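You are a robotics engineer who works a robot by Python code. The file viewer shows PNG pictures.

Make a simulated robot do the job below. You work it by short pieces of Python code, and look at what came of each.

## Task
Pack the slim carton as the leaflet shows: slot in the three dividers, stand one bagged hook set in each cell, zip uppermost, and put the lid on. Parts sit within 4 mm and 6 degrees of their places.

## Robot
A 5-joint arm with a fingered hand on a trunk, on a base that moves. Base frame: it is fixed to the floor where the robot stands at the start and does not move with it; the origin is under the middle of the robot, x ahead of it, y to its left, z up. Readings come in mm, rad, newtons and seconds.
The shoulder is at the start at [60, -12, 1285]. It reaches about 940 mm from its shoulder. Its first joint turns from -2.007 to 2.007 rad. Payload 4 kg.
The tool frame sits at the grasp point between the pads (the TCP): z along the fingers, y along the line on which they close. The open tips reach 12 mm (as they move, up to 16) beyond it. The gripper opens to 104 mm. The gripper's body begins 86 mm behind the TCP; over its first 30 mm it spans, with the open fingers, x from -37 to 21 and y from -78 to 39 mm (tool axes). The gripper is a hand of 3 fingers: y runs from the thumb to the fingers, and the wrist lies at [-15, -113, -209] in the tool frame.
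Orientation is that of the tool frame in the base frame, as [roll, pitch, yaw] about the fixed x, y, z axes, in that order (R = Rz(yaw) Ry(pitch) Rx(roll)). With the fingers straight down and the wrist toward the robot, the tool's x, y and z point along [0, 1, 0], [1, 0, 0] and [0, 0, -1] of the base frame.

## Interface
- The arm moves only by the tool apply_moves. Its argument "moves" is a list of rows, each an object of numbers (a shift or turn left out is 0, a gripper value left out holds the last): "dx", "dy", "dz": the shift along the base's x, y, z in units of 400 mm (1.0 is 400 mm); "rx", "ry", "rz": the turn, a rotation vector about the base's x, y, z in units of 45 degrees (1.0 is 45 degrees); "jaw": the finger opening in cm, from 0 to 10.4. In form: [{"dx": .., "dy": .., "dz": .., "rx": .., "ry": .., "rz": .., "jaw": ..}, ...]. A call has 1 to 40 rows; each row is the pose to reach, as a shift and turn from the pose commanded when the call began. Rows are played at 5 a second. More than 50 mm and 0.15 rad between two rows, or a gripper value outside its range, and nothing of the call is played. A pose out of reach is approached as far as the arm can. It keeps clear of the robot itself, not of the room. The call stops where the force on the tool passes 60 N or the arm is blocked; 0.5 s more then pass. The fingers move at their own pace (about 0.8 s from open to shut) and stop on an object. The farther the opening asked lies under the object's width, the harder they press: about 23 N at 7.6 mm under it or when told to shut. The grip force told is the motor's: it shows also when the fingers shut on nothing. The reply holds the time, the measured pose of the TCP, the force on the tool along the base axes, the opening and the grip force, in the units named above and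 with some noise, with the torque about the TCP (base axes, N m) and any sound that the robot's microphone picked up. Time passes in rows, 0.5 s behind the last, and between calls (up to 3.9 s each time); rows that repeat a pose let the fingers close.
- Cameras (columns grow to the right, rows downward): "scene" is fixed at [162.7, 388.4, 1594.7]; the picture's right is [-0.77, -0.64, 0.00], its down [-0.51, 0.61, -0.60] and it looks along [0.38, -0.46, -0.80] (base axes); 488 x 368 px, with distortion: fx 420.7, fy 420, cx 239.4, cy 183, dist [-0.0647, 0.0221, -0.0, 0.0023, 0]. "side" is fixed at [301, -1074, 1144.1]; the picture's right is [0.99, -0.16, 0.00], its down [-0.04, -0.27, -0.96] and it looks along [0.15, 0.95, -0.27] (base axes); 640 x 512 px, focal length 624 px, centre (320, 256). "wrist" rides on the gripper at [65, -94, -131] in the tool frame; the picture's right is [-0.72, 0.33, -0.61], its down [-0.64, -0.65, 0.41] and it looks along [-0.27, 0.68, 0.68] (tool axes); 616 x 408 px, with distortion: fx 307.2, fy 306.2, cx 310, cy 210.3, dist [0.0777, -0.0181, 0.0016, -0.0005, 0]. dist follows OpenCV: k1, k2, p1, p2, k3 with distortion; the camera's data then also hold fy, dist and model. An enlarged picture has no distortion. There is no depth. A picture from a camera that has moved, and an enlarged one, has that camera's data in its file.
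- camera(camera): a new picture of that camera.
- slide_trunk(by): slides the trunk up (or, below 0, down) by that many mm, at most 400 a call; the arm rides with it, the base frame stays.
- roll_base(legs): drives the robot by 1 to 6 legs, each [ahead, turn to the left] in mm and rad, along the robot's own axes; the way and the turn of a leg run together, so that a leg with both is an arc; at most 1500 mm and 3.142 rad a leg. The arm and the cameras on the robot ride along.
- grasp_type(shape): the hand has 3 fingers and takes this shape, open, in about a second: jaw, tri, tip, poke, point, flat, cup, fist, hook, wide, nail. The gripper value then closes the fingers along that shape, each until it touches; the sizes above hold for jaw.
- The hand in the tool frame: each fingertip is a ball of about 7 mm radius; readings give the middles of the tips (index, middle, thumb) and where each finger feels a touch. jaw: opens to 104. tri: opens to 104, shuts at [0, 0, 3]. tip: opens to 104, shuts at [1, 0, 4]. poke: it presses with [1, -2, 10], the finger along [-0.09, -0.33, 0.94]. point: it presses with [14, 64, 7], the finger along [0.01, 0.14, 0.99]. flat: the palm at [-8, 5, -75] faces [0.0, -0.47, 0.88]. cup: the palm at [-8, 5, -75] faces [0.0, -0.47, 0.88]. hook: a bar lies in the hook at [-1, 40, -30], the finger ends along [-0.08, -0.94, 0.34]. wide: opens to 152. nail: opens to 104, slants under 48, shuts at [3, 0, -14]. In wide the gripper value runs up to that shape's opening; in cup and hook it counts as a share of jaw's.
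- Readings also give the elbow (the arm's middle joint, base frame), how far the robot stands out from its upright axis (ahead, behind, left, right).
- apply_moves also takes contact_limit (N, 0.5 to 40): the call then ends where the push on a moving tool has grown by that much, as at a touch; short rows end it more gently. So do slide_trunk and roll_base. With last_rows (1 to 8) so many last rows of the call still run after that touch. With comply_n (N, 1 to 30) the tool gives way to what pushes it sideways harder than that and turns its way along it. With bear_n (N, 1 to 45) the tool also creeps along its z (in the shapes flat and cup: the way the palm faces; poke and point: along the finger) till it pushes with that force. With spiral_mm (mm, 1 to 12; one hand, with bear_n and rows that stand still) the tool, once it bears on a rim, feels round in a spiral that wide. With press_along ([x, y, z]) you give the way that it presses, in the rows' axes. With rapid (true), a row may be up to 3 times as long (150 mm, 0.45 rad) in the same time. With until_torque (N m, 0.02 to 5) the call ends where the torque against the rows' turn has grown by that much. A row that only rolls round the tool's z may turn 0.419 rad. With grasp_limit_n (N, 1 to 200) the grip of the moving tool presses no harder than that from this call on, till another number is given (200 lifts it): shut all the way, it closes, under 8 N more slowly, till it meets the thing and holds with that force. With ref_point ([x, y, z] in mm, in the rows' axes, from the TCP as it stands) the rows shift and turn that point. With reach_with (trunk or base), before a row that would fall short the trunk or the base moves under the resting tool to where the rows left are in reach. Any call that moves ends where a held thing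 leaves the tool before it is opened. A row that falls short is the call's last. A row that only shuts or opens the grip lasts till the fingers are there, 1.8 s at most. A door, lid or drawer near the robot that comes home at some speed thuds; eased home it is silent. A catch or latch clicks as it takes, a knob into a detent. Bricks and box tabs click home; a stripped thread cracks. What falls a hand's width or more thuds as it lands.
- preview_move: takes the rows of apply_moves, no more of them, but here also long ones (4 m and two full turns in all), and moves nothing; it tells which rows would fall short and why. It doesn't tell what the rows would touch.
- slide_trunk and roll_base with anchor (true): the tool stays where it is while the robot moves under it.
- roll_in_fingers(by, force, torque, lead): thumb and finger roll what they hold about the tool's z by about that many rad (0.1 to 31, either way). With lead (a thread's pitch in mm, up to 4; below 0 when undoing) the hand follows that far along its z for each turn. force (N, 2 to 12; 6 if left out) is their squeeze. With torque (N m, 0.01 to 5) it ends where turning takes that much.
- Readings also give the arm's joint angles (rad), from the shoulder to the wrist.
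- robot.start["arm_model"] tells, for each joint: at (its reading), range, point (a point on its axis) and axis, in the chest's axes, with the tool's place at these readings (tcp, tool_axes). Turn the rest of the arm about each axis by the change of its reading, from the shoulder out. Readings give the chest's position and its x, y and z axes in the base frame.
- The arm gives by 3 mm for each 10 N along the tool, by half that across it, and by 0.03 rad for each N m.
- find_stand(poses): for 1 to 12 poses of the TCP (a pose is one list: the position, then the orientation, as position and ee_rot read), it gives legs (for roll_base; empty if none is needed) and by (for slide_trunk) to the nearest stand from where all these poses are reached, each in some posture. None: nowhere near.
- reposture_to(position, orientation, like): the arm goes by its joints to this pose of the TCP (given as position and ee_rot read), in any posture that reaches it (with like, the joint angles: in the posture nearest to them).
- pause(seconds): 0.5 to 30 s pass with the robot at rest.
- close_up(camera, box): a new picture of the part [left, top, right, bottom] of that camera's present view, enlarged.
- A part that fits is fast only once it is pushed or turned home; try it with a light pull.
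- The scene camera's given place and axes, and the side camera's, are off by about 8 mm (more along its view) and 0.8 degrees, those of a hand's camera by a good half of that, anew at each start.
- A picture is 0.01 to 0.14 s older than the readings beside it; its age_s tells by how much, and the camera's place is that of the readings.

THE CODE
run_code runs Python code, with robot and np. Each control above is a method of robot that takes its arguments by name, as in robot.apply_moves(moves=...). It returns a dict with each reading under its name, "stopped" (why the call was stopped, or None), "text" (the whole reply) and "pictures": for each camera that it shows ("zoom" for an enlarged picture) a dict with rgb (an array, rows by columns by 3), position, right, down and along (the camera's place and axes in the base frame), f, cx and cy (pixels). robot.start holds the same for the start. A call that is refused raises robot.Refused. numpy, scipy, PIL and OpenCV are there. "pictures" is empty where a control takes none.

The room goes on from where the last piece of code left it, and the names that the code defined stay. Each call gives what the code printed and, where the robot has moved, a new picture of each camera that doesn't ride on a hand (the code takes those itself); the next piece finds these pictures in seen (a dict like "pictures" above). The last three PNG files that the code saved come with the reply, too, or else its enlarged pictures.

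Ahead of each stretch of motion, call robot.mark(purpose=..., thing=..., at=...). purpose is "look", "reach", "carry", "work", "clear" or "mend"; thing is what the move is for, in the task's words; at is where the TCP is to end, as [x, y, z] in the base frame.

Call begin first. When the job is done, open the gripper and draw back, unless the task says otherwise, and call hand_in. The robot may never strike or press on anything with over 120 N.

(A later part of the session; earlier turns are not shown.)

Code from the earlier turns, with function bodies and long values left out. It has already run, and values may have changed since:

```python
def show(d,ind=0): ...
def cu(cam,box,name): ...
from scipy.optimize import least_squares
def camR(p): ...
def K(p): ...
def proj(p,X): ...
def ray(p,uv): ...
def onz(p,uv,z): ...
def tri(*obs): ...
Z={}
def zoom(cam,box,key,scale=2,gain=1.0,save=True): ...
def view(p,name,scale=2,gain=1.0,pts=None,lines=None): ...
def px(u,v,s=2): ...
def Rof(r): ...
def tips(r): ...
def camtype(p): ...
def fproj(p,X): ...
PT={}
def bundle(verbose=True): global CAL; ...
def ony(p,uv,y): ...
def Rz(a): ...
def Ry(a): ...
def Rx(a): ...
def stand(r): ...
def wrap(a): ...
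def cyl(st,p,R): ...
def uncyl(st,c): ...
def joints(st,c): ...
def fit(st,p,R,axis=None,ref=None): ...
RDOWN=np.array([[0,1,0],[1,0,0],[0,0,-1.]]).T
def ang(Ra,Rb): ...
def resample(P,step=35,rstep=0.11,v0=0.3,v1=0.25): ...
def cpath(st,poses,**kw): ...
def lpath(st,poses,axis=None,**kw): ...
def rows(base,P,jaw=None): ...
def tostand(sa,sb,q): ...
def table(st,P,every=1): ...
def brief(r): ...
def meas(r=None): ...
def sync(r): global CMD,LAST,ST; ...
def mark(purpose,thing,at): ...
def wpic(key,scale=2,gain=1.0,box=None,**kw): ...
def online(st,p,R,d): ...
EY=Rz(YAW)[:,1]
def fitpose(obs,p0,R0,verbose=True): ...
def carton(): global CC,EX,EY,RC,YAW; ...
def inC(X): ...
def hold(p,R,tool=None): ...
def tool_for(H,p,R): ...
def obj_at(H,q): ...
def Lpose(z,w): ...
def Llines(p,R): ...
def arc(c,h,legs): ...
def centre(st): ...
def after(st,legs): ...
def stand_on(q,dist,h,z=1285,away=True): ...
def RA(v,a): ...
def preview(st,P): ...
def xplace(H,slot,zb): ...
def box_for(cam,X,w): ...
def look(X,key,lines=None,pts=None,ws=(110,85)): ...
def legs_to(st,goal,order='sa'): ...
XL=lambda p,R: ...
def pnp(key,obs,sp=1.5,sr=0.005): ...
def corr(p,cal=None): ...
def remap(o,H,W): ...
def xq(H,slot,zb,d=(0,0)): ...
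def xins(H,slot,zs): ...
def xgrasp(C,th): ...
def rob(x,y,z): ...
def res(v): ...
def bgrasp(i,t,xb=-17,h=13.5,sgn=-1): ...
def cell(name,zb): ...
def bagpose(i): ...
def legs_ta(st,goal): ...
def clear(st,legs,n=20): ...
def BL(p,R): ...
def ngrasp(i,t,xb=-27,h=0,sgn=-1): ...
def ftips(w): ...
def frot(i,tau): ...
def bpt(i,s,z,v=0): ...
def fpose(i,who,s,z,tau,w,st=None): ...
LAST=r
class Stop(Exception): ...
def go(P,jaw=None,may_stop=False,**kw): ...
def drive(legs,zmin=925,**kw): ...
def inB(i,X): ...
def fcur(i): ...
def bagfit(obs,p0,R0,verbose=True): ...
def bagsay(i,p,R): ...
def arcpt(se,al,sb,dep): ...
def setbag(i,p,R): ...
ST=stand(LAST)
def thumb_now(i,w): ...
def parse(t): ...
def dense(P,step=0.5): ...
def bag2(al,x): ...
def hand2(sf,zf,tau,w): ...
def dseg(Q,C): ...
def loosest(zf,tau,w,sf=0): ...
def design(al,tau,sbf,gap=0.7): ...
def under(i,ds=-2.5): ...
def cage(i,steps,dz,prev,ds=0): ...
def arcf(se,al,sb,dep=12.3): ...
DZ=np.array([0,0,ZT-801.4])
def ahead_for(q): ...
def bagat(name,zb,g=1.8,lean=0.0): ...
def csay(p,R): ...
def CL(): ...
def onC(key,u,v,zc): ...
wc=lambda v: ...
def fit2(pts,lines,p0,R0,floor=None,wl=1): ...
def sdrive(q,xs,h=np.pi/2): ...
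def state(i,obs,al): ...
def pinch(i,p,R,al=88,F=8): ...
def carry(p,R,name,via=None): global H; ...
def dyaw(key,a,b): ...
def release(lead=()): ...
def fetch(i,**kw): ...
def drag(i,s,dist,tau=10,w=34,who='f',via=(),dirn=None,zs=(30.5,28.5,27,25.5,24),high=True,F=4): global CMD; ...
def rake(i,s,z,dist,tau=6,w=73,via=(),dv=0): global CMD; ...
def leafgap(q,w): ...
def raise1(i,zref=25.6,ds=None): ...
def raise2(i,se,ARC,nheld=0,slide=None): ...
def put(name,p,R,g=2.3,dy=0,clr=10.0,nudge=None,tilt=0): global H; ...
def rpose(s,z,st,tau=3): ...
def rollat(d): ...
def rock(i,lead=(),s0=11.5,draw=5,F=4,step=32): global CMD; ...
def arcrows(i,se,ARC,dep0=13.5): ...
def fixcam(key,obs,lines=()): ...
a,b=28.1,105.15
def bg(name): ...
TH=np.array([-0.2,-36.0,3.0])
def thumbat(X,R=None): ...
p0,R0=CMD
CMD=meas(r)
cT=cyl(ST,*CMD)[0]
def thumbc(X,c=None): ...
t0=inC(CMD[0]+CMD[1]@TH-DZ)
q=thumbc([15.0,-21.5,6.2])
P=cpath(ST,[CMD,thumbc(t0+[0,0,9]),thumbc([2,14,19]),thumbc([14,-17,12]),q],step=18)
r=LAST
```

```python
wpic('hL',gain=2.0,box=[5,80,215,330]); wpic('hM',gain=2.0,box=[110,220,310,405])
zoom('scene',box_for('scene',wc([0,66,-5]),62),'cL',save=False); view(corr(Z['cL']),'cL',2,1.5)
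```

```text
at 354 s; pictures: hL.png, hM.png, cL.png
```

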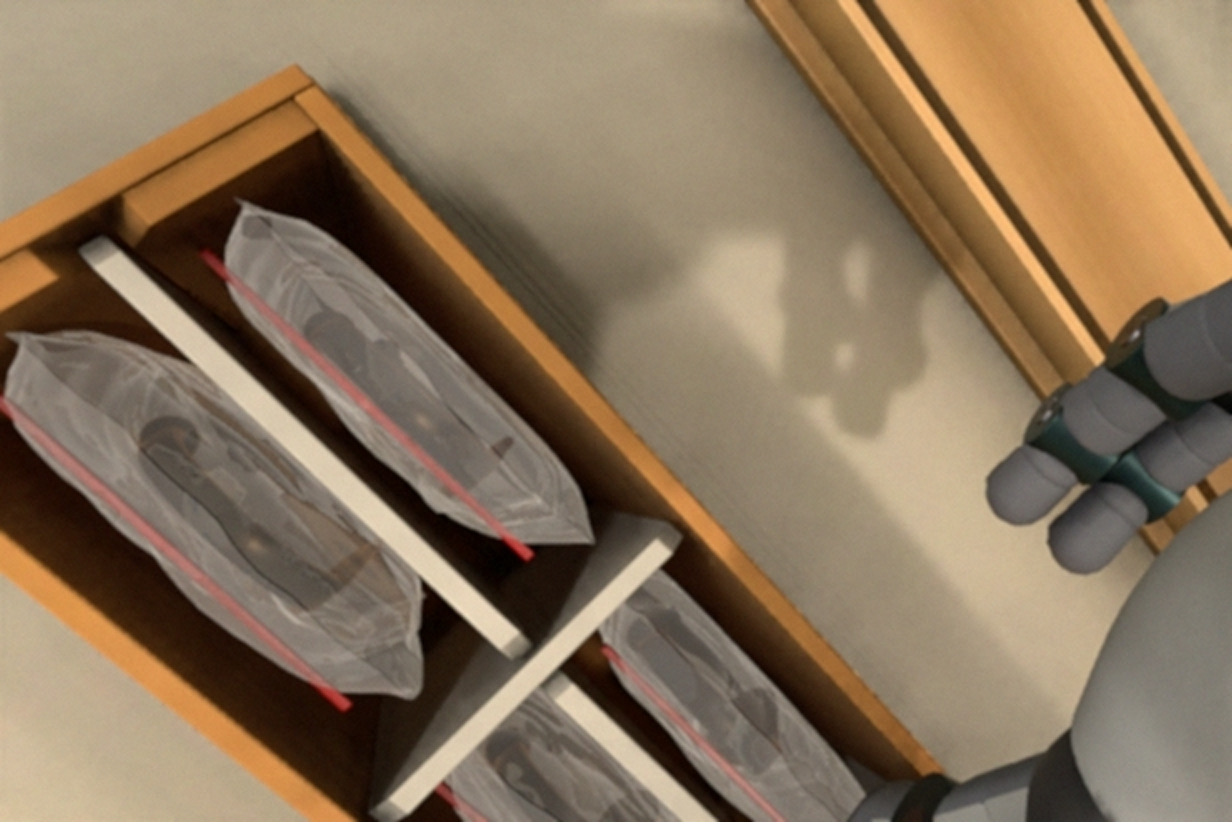

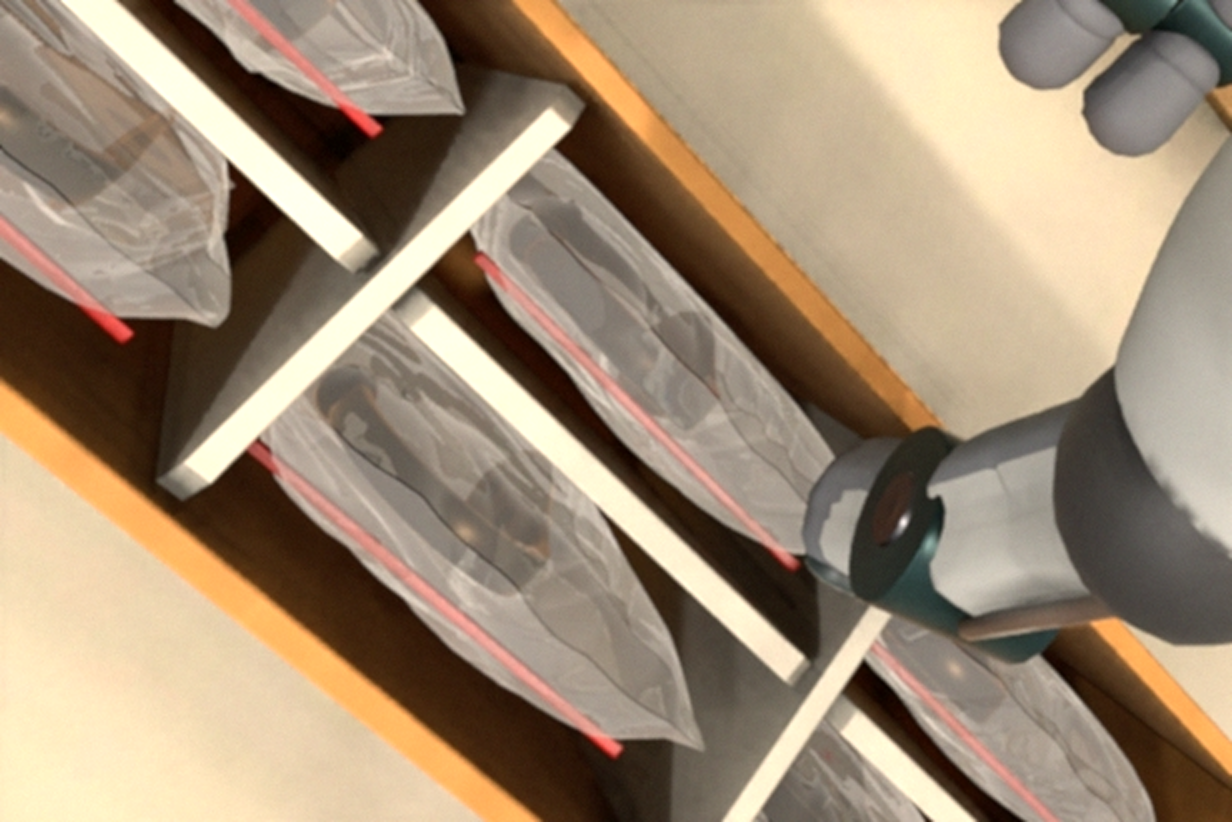

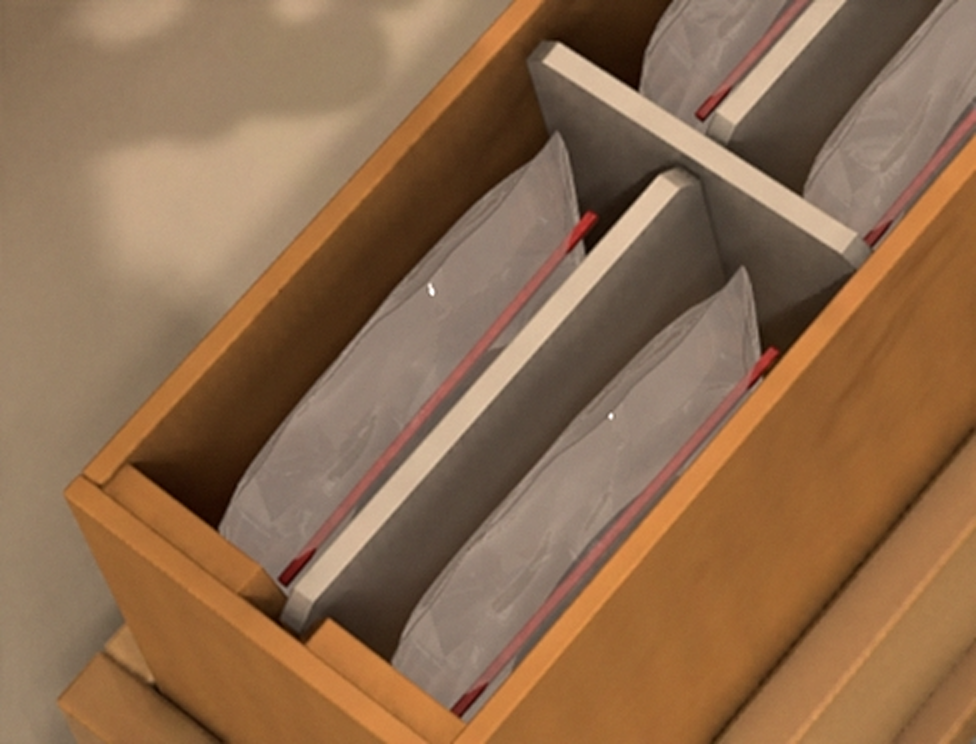

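```python
fixcam('hL',[([a,b,0],298,65),([25.2,98.3,-1.5],320,130),([4.8,98.3,-1.5],146,230),([-4.8,98.3,-1.5],58,278)],[([a,b,0],[a,-b,0],945,775),([-a,b,0],[-a,-b,0],2,573),([-a,b,0],[-a,-b,0],328,819),([a,b,0],[-a,b,0],2,221)])
fixcam('cL',[([a,b,0],65,494),([25.2,98.3,-1.5],131,464),([-4.8,98.3,-1.5],329,620)],[([a,b,0],[a,-b,0],514,1),([-25,b,0],[-25,-b,0],975,138),([-25,b,0],[-25,-b,0],462,730)])
# same correction for hM as for hL
def like(k,src):
    A=corr(Z[src]);B=Z[src+'2'];C0=dict(corr(Z[k])); Q=np.array([B['right'],B['down'],B['along']]).T@np.array([A['right'],A['down'],A['along']])
    Z[k+'2']=dict(C0,position=np.array(C0['position'])+B['position']-np.array(A['position']),right=Q@C0['right'],down=Q@C0['down'],along=Q@C0['along'],fixed=True)
like('hM','hL')
F={}
def cen(n,p,R): 
    c=inC(p+R@[40.5,0,0]); tgt=np.array([13.3 if n[0]=='f' else -13.3,{'L':66.5,'M':0,'R':-66.5}[n[1]]]); csay(p,R); print(n,'centre',c.round(1),'off',(c[:2]-tgt).round(1),np.linalg.norm(c[:2]-tgt).round(1)); F[n]=(p,R)
cen('nL',*fit2([('zm','hL2',349,707),('ball','hL2',170,447),('ep','hL2',8,333),('zm','cL2',774,351),('em','cL2',743,265),('ep','hi2',327,374)],[('z','hL2',2,403),('z','cL2',457,712)],*bg('nL'),floor=-85.5))
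cen('fL',*fit2([('zm','hL2',531,557),('zp','hL2',205,253),('ball','hL2',328,335),('ep','hL2',237,198),('zm','cL2',593,215),('zp','cL2',284,583),('em','cL2',557,131),('ep','hi2',573,363)],[],*bg('fL'),floor=-85.5))
cen('nM',*fit2([('zm','hM2',619,752),('ball','hM2',346,396),('em','hM2',705,750),('zm','hc2',595,396),('em','hc2',582,358),('ep','hi2',440,502)],[('z','hM2',254,449),('z','cL2',868,242)],*bg('nM'),floor=-85.5))
cen('fM',*fit2([('zm','hM2',797,567),('zp','hM2',479,256),('ball','hM2',535,240),('zm','hc2',521,340),('zp','cL2',700,117),('ep','hi2',703,495)],[],*bg('fM'),floor=-85.5))
view(Z['hL2'],'hL',2,2.0,lines=BL(*F['nL'])+BL(*F['fL'])+CL())
```

```text
cam [-2.8  1.5  0.7] [-0.33  0.01 -0.08] res [-0.5 -0.2 -0.3 -0.   0.4 -0.3  0.4  0.1  0.1  0.3 -0.8  0.2]
cam [ 1.7 -0.8 -1.8] [-0.11  0.05  0.18] res [-0.  -0.1 -0.1  0.2  0.2  0.  -0.4  0.3  0.2]
res [-0.3 -0.2 -0.1 -0.2  0.1 -0.   0.2 -0.2  0.  -0.4  0.1  0.   0.2 -0.5 -0. ]
tail mid in carton [-13.7  67.1 -84.7] zip mid [-16.2  69.3 -12.8] rot(about up, width, thick) [-0.5 -2.   1.8]
nL centre [-15.1  68.3 -44.2] off [-1.8  1.8] 2.6
res [-0.4 -0.4  0.   0.1  0.   0.  -0.  -0.   0.   0.   0.3 -0.   0.1 -0.2  0.2 -0.1  0. ]
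tail mid in carton [ 12.4  67.9 -84.9] zip mid [ 10.6  69.3 -13. ] rot(about up, width, thick) [ 1.7 -1.4  1.1]
fL centre [ 11.4  68.7 -44.4] off [-1.9  2.2] 2.9
res [-0.5 -0.3 -0.1 -0.  -0.2  0.1  0.2 -0.3 -0.  -0.6  0.1 -0.2  0.5 -0.7  0.1]
tail mid in carton [-13.4  -0.6 -84.8] zip mid [-16.4   1.  -12.8] rot(about up, width, thick) [ 0.4 -2.4  1.3]
nM centre [-15.1   0.3 -44.3] off [-1.8  0.3] 1.8
res [-0.4 -0.4 -0.2 -0.4 -0.   0.   0.5 -0.7  0.3  0.2  0.2 -0.2  0.1]
tail mid in carton [ 16.1  -2.7 -84.8] zip mid [  9.8  -0.9 -13.1] rot(about up, width, thick) [-0.1 -5.1  1.5]
fM centre [ 12.6  -1.7 -44.5] off [-0.7 -1.7] 1.9
at 354 s; pictures: hL.png
```

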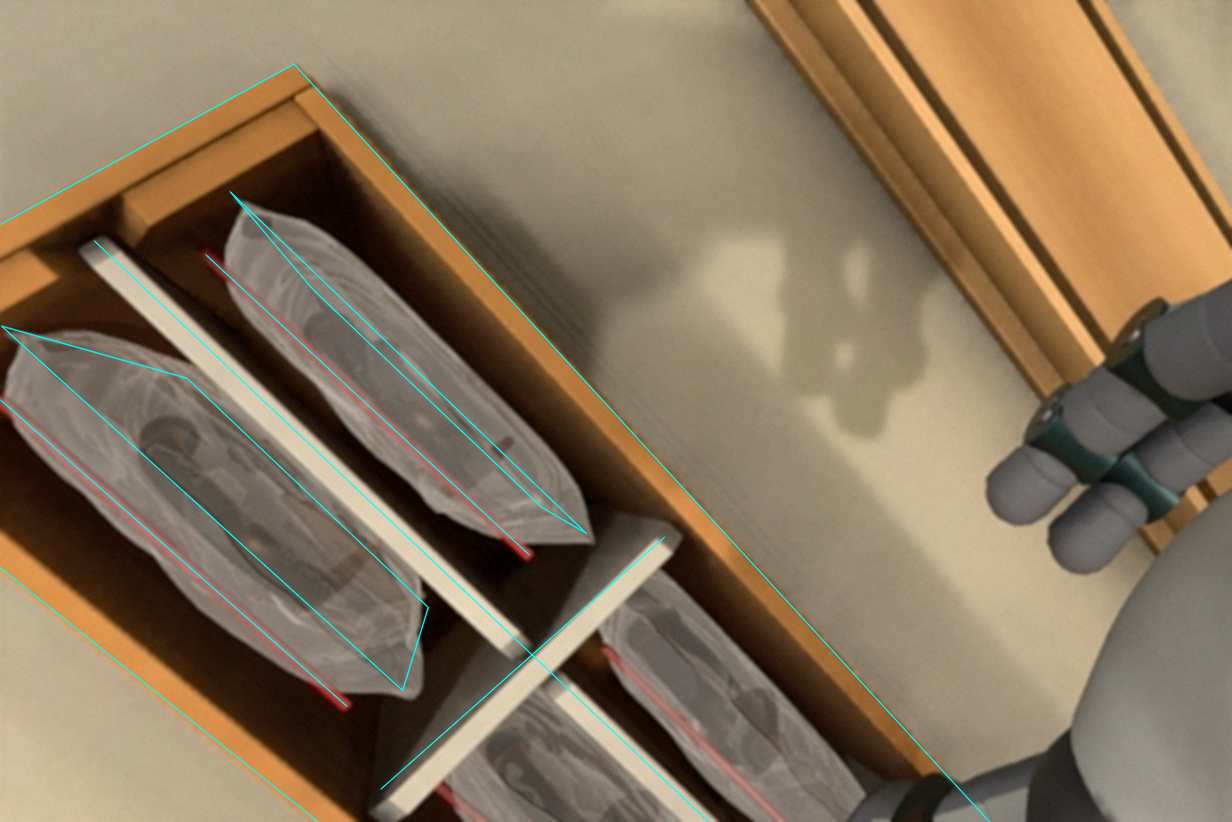

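```python
t0=inC(CMD[0]+CMD[1]@TH-DZ); print(t0)
P=[thumbc(t0+[0,y,z]) for y,z in ((-1.5,-.2),(-3.5,-.4),(-5,-.4),(-6.3,-.4),(-7.2,-.4))]
r=go(P,quiet=True); print(r['force'],r.get('touch'),[inC(t-DZ).round(1) for t in tips(r)])
look(wc([0,-33,0]),'h',ws=(55,60))
```

```text
[ 15.  -21.5   6.2]
[0.8, 1.4, 0.1] [None, None, [-4.8, -37.8, 11.6]] [array([ 79.1, -17.8, -24.3]), array([ 81. , -35. , -21.6]), array([ 15.9, -29.6,   4.5])]
at 356 s; pictures: scene, side, hi.png, hc.png
```

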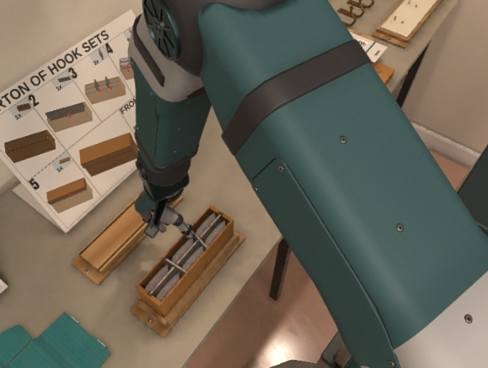

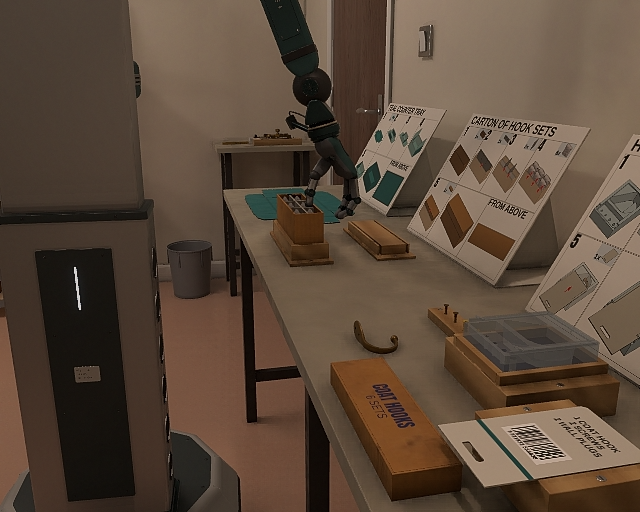

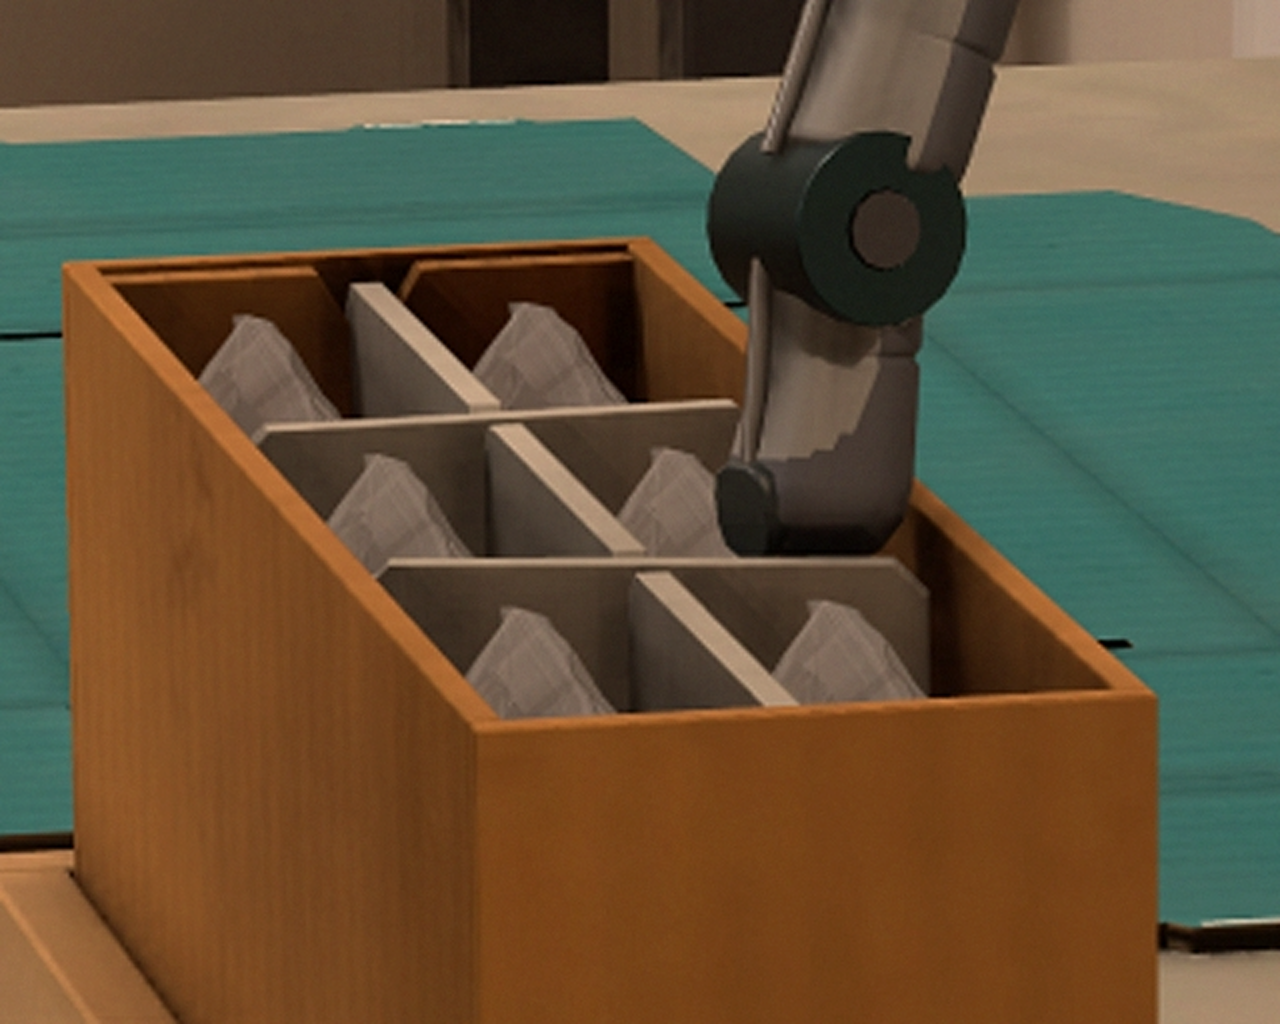

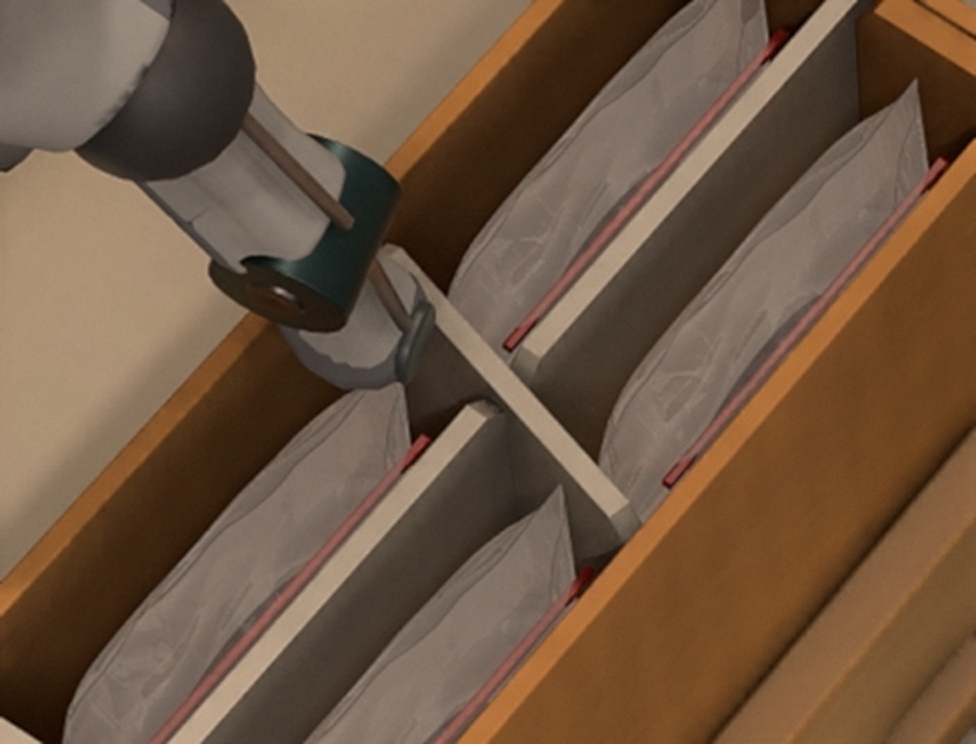

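```python
Ci=fixcam('hi',[([a,b,0],647,238),([-a,b,0],62,264),([a,-b,0],1157,694),([-a,-b,0],477,732)])
dyaw('hi2',(388,562),(893,561)); dyaw('hc',(395,253),(620,512)); dyaw('hi2',(268,427),(733,402))
pm,Rm=meas(); NC=np.array([-4.8,-37.8,11.6]); print('nail corner',inC(pm-DZ+Rm@NC).round(1),'cmd',inC(CMD[0]-DZ+CMD[1]@NC).round(1),'ball',inC(pm-DZ+Rm@TH).round(1),inC(CMD[0]-DZ+CMD[1]@TH).round(1))
q=thumbc([-11.5,-20,6]); print('B: nail',inC(q[0]-DZ+q[1]@NC).round(1),inC(q[0]-DZ+q[1]@[4.8,-37.8,11.6]).round(1),'fingers',[inC(q[0]-DZ+q[1]@np.array(t)).round(1) for t in LAST['fingertips']])
wpic('hw',gain=1.6,box=[130,230,330,400])
```

```text
cam [0.5 1.3 0.8] [-0.03  0.06 -0.01] res [-0.1  0.   0.1  0.  -0.1  0.1  0.2 -0.1]
[ 20.5 -39.5  -1.8] [-21.7 -29.5  -1.8] yaw -13.3 y at middle -34.7
[ 19.8 -39.8  -1.8] [-22.4 -28.8  -1.8] yaw -14.6 y at middle -34.6
[21.5 32.9 -1.8] [-21.4  31.5  -1.8] yaw 1.8 y at middle 32.2
nail corner [ 11.3 -35.9  -2. ] cmd [ 10.8 -34.8  -0.8] ball [ 15.6 -29.8   4.5] [ 15.  -28.7   5.8]
B: nail [-15.7 -26.1  -0.6] [-17.1 -16.7  -1.8] fingers [array([ 52. ,  -7.8, -22.9]), array([ 53.9, -25. , -20.2]), array([-11.2, -19.8,   5.9])]
at 356 s; pictures: hw.png
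```

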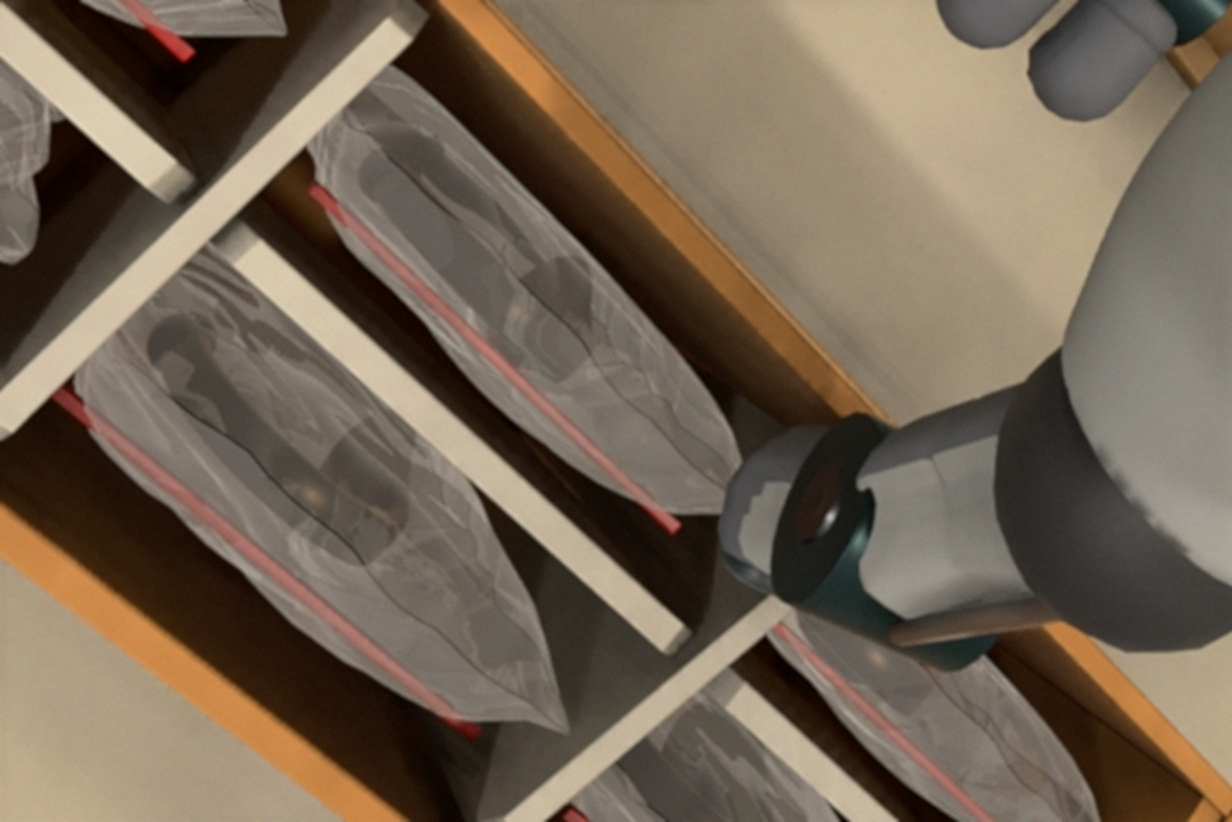

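```python
t0=inC(CMD[0]+CMD[1]@TH-DZ)
mark('mend','cross divider',thumbc([-14,-26.5,5.2])[0])
P=cpath(ST,[CMD,thumbc(t0+[-1,3,5]),thumbc([0,-21.5,13]),thumbc([-13,-19.5,10]),thumbc([-14,-20,5.6])],step=14)+[thumbc([-14,y,5.3]) for y in (-21.2,-22.8,-24.2,-25.2)]
r=go(P,quiet=True); pm,Rm=meas(); print(r['force'],r.get('touch'),'nail',inC(pm-DZ+Rm@NC).round(1),'ball',inC(pm-DZ+Rm@TH).round(1))
look(wc([0,-33,0]),'h',ws=(55,70))
wpic('hw',gain=1.6,box=[200,230,420,400])
```

```text
[-0.3, 0.1, 0.5] None nail [-16.8 -33.3  -1.9] ball [-12.5 -27.3   4.7]
at 358 s; pictures: scene, side, hi.png, hc.png, hw.png
```

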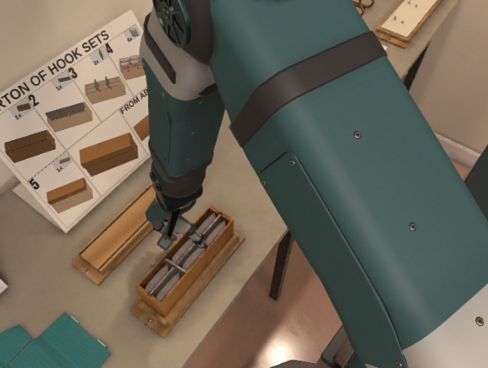

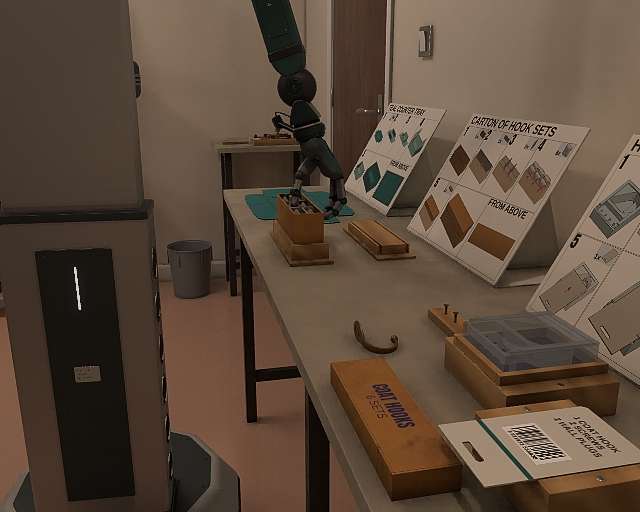

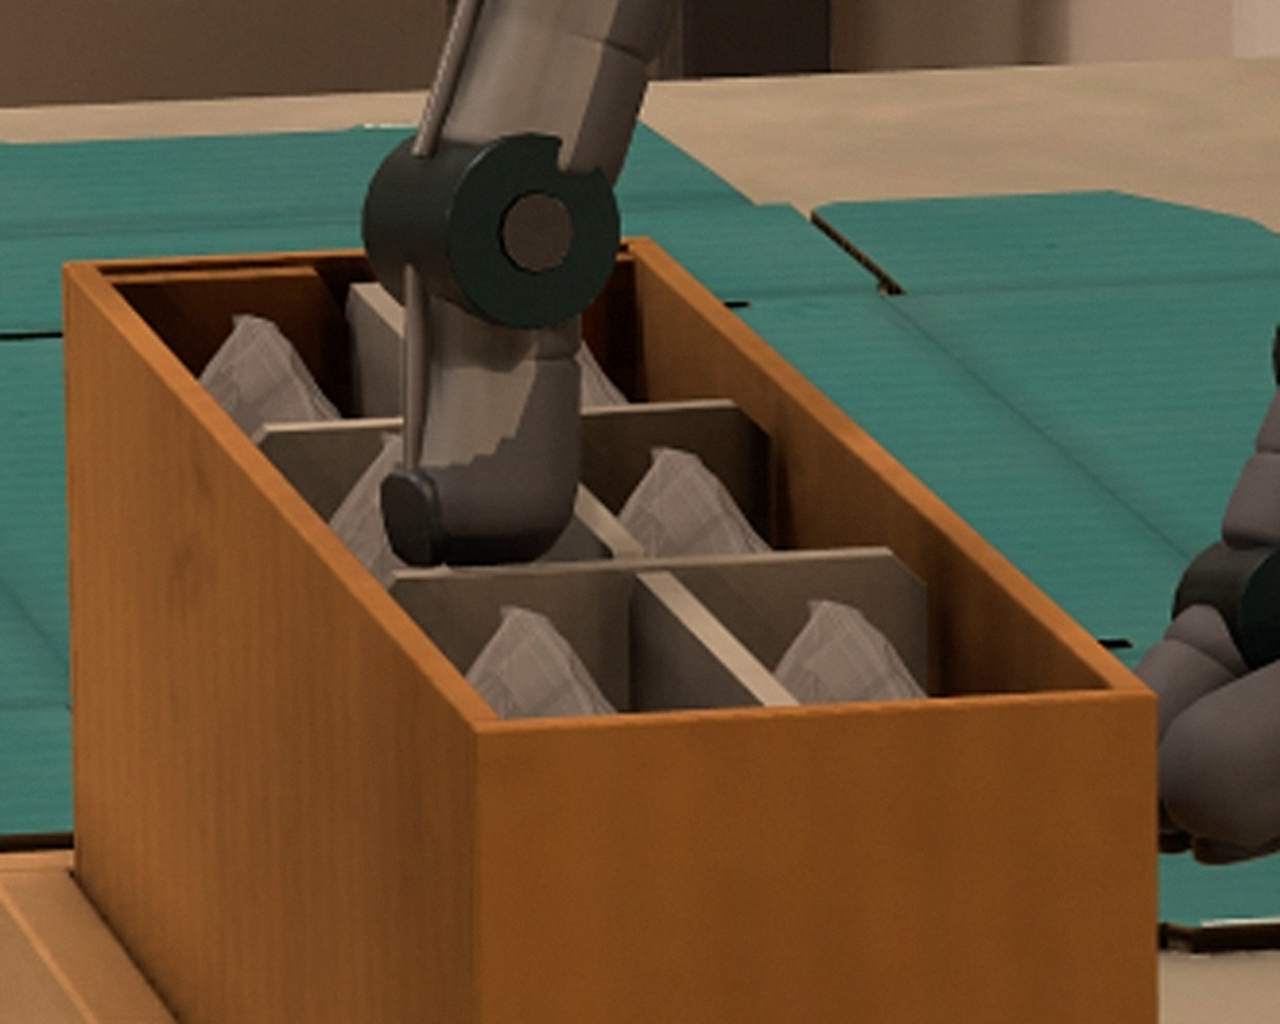

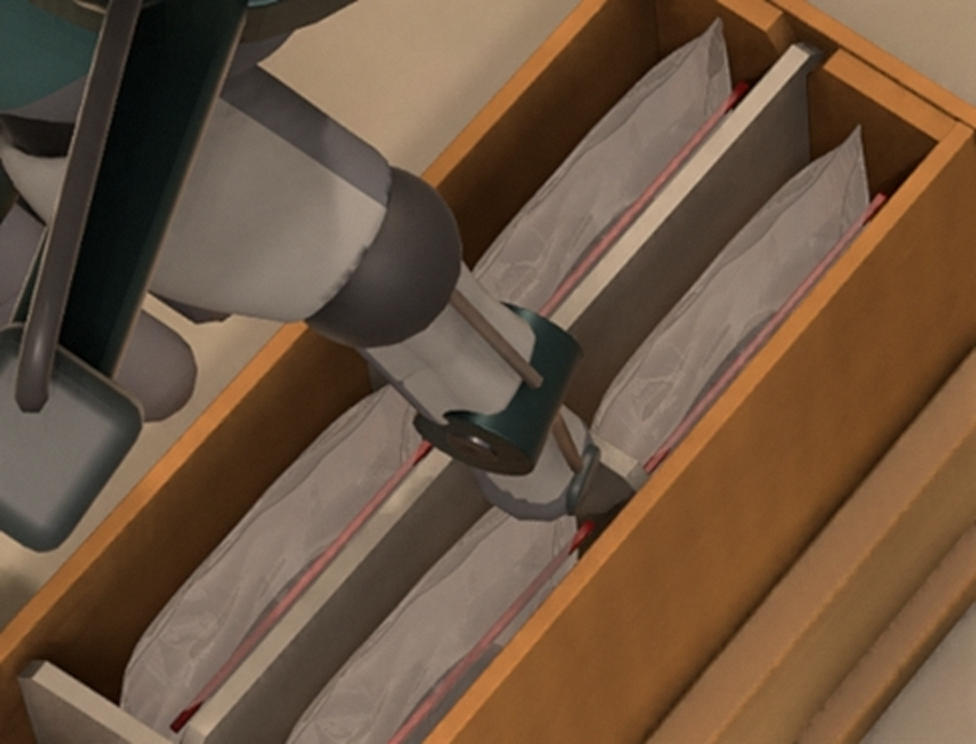

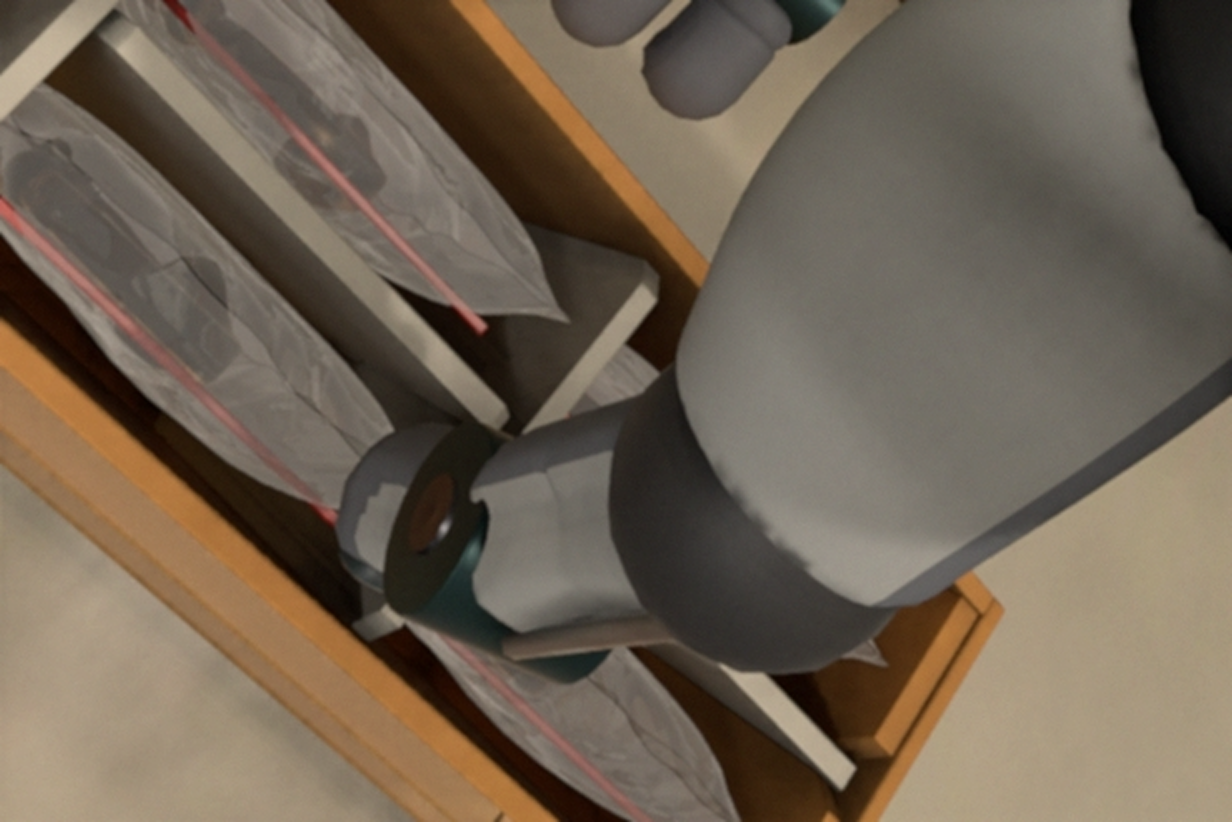

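```python
Ci=fixcam('hi',[([a,b,0],647,238),([-a,b,0],62,264),([a,-b,0],1157,694),([-a,-b,0],477,732)])
dyaw('hi2',(398,574),(889,550)); dyaw('hw',(648,278),(378,622))
print({k:np.round(v,1) for k,v in PT.items() if 'lid' in k})
print(ST,cyl(ST,*CMD),RDOWN)
zoom('side',[320,340,490,512],'lid1',gain=1.7); zoom('scene',[325,45,415,130],'lid2',gain=1.3)
```

```text
cam [0.5 1.3 0.8] [-0.03  0.06 -0.01] res [-0.1  0.   0.1  0.  -0.1  0.1  0.2 -0.1]
[ 21.1 -34.9  -1.8] [-21.8 -34.7  -1.8] yaw -0.2 y at middle -34.8
[ 22.4 -34.3  -1.8] [-22.8 -34.7  -1.8] yaw 0.5 y at middle -34.5
{'lid_top_mp': array([ 419.5, -422.7,  827.8]), 'lid_top_pp': array([ 482.9, -417.3,  827.6]), 'lid_bot_mp': array([ 419.5, -422.7,  801.6]), 'lid_top_mm': array([ 435. , -639.6,  827.6]), 'lid_bot_mm': array([ 435. , -639.9,  801.9]), 'lid_top_pm': array([ 498.3, -635.2,  827.7]), 'lid_bot_pm': array([ 498.3, -635.3,  801.7]), 'lid_bot_pp': array([ 482.8, -417.3,  801.7])}
[  33.372  282.594 1284.824    1.56 ] (array([  -0.272,  435.386, 1126.432,    2.872,   -0.489]), np.float64(-1.779452481460709e-16)) [[ 0.  1.  0.]
 [ 1.  0.  0.]
 [ 0.  0. -1.]]
at 358 s; pictures: lid1.png, lid2.png
```

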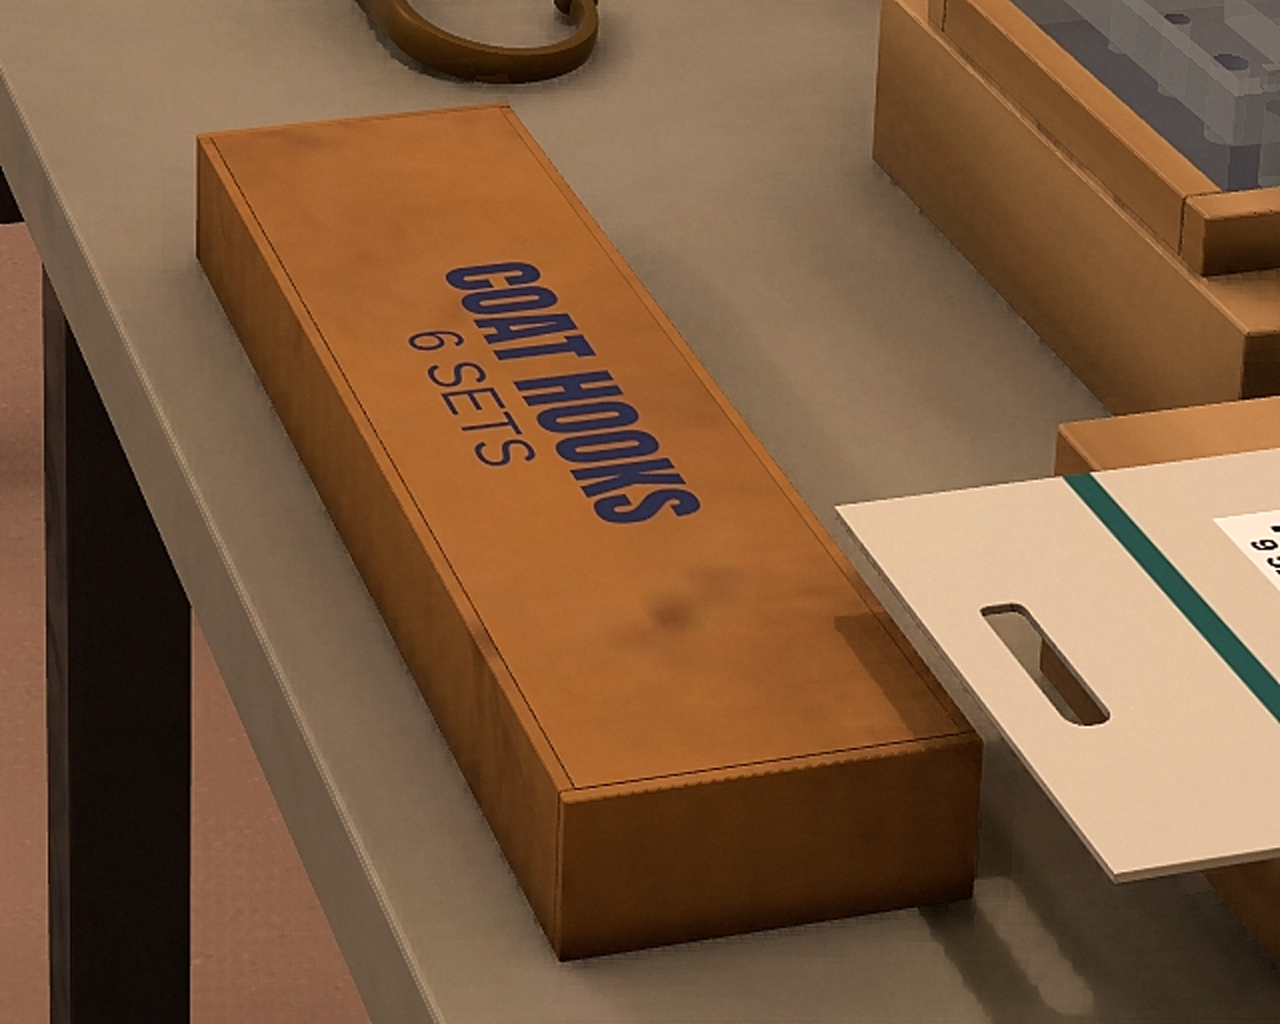

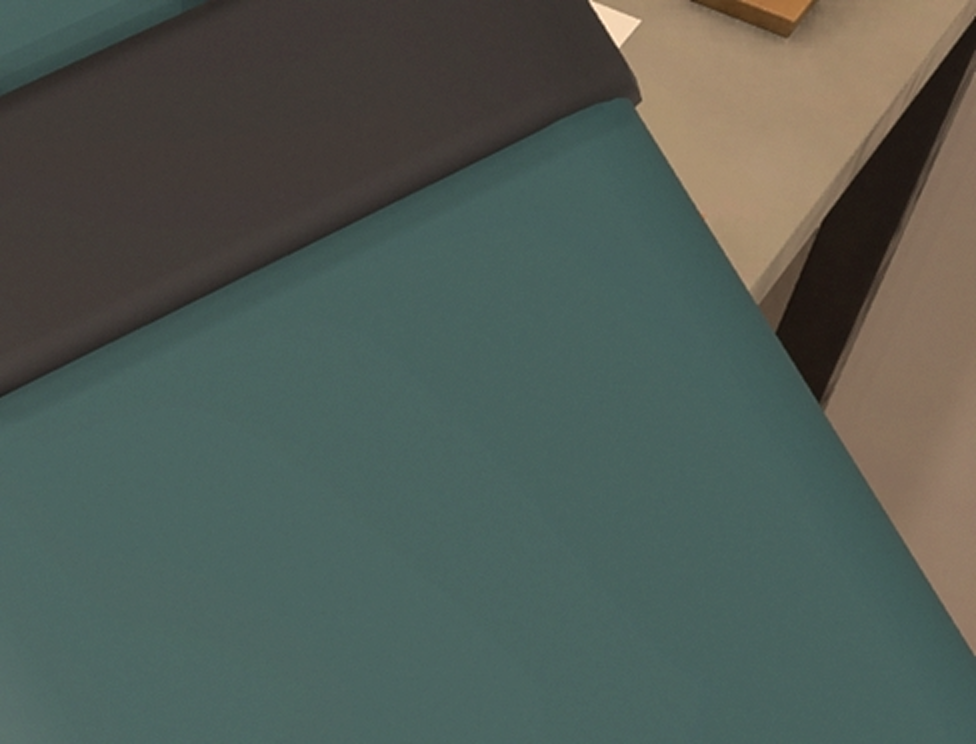

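```python
t0=inC(CMD[0]+CMD[1]@TH-DZ)
c2=cT.copy(); c2[3]-=0.05
q=thumbc(t0+[0,0,56],c2)
mark('clear','cross divider',q[0])
P=cpath(ST,[CMD,thumbc(t0+[0,0.7,8]),q],step=22)
r=go(P,np.linspace(55,84,len(P)),quiet=True); print(r['force'],r['position'],r['opening'])
look(wc([0,-20,0]),'h',ws=(62,125))
wpic('hw',gain=1.6,box=[190,220,470,405])
```

```text
[-0.6, -0.1, -0.2] [477.3, 154.3, 947.1] 85.3
at 359 s; pictures: scene, side, hi.png, hc.png, hw.png
```

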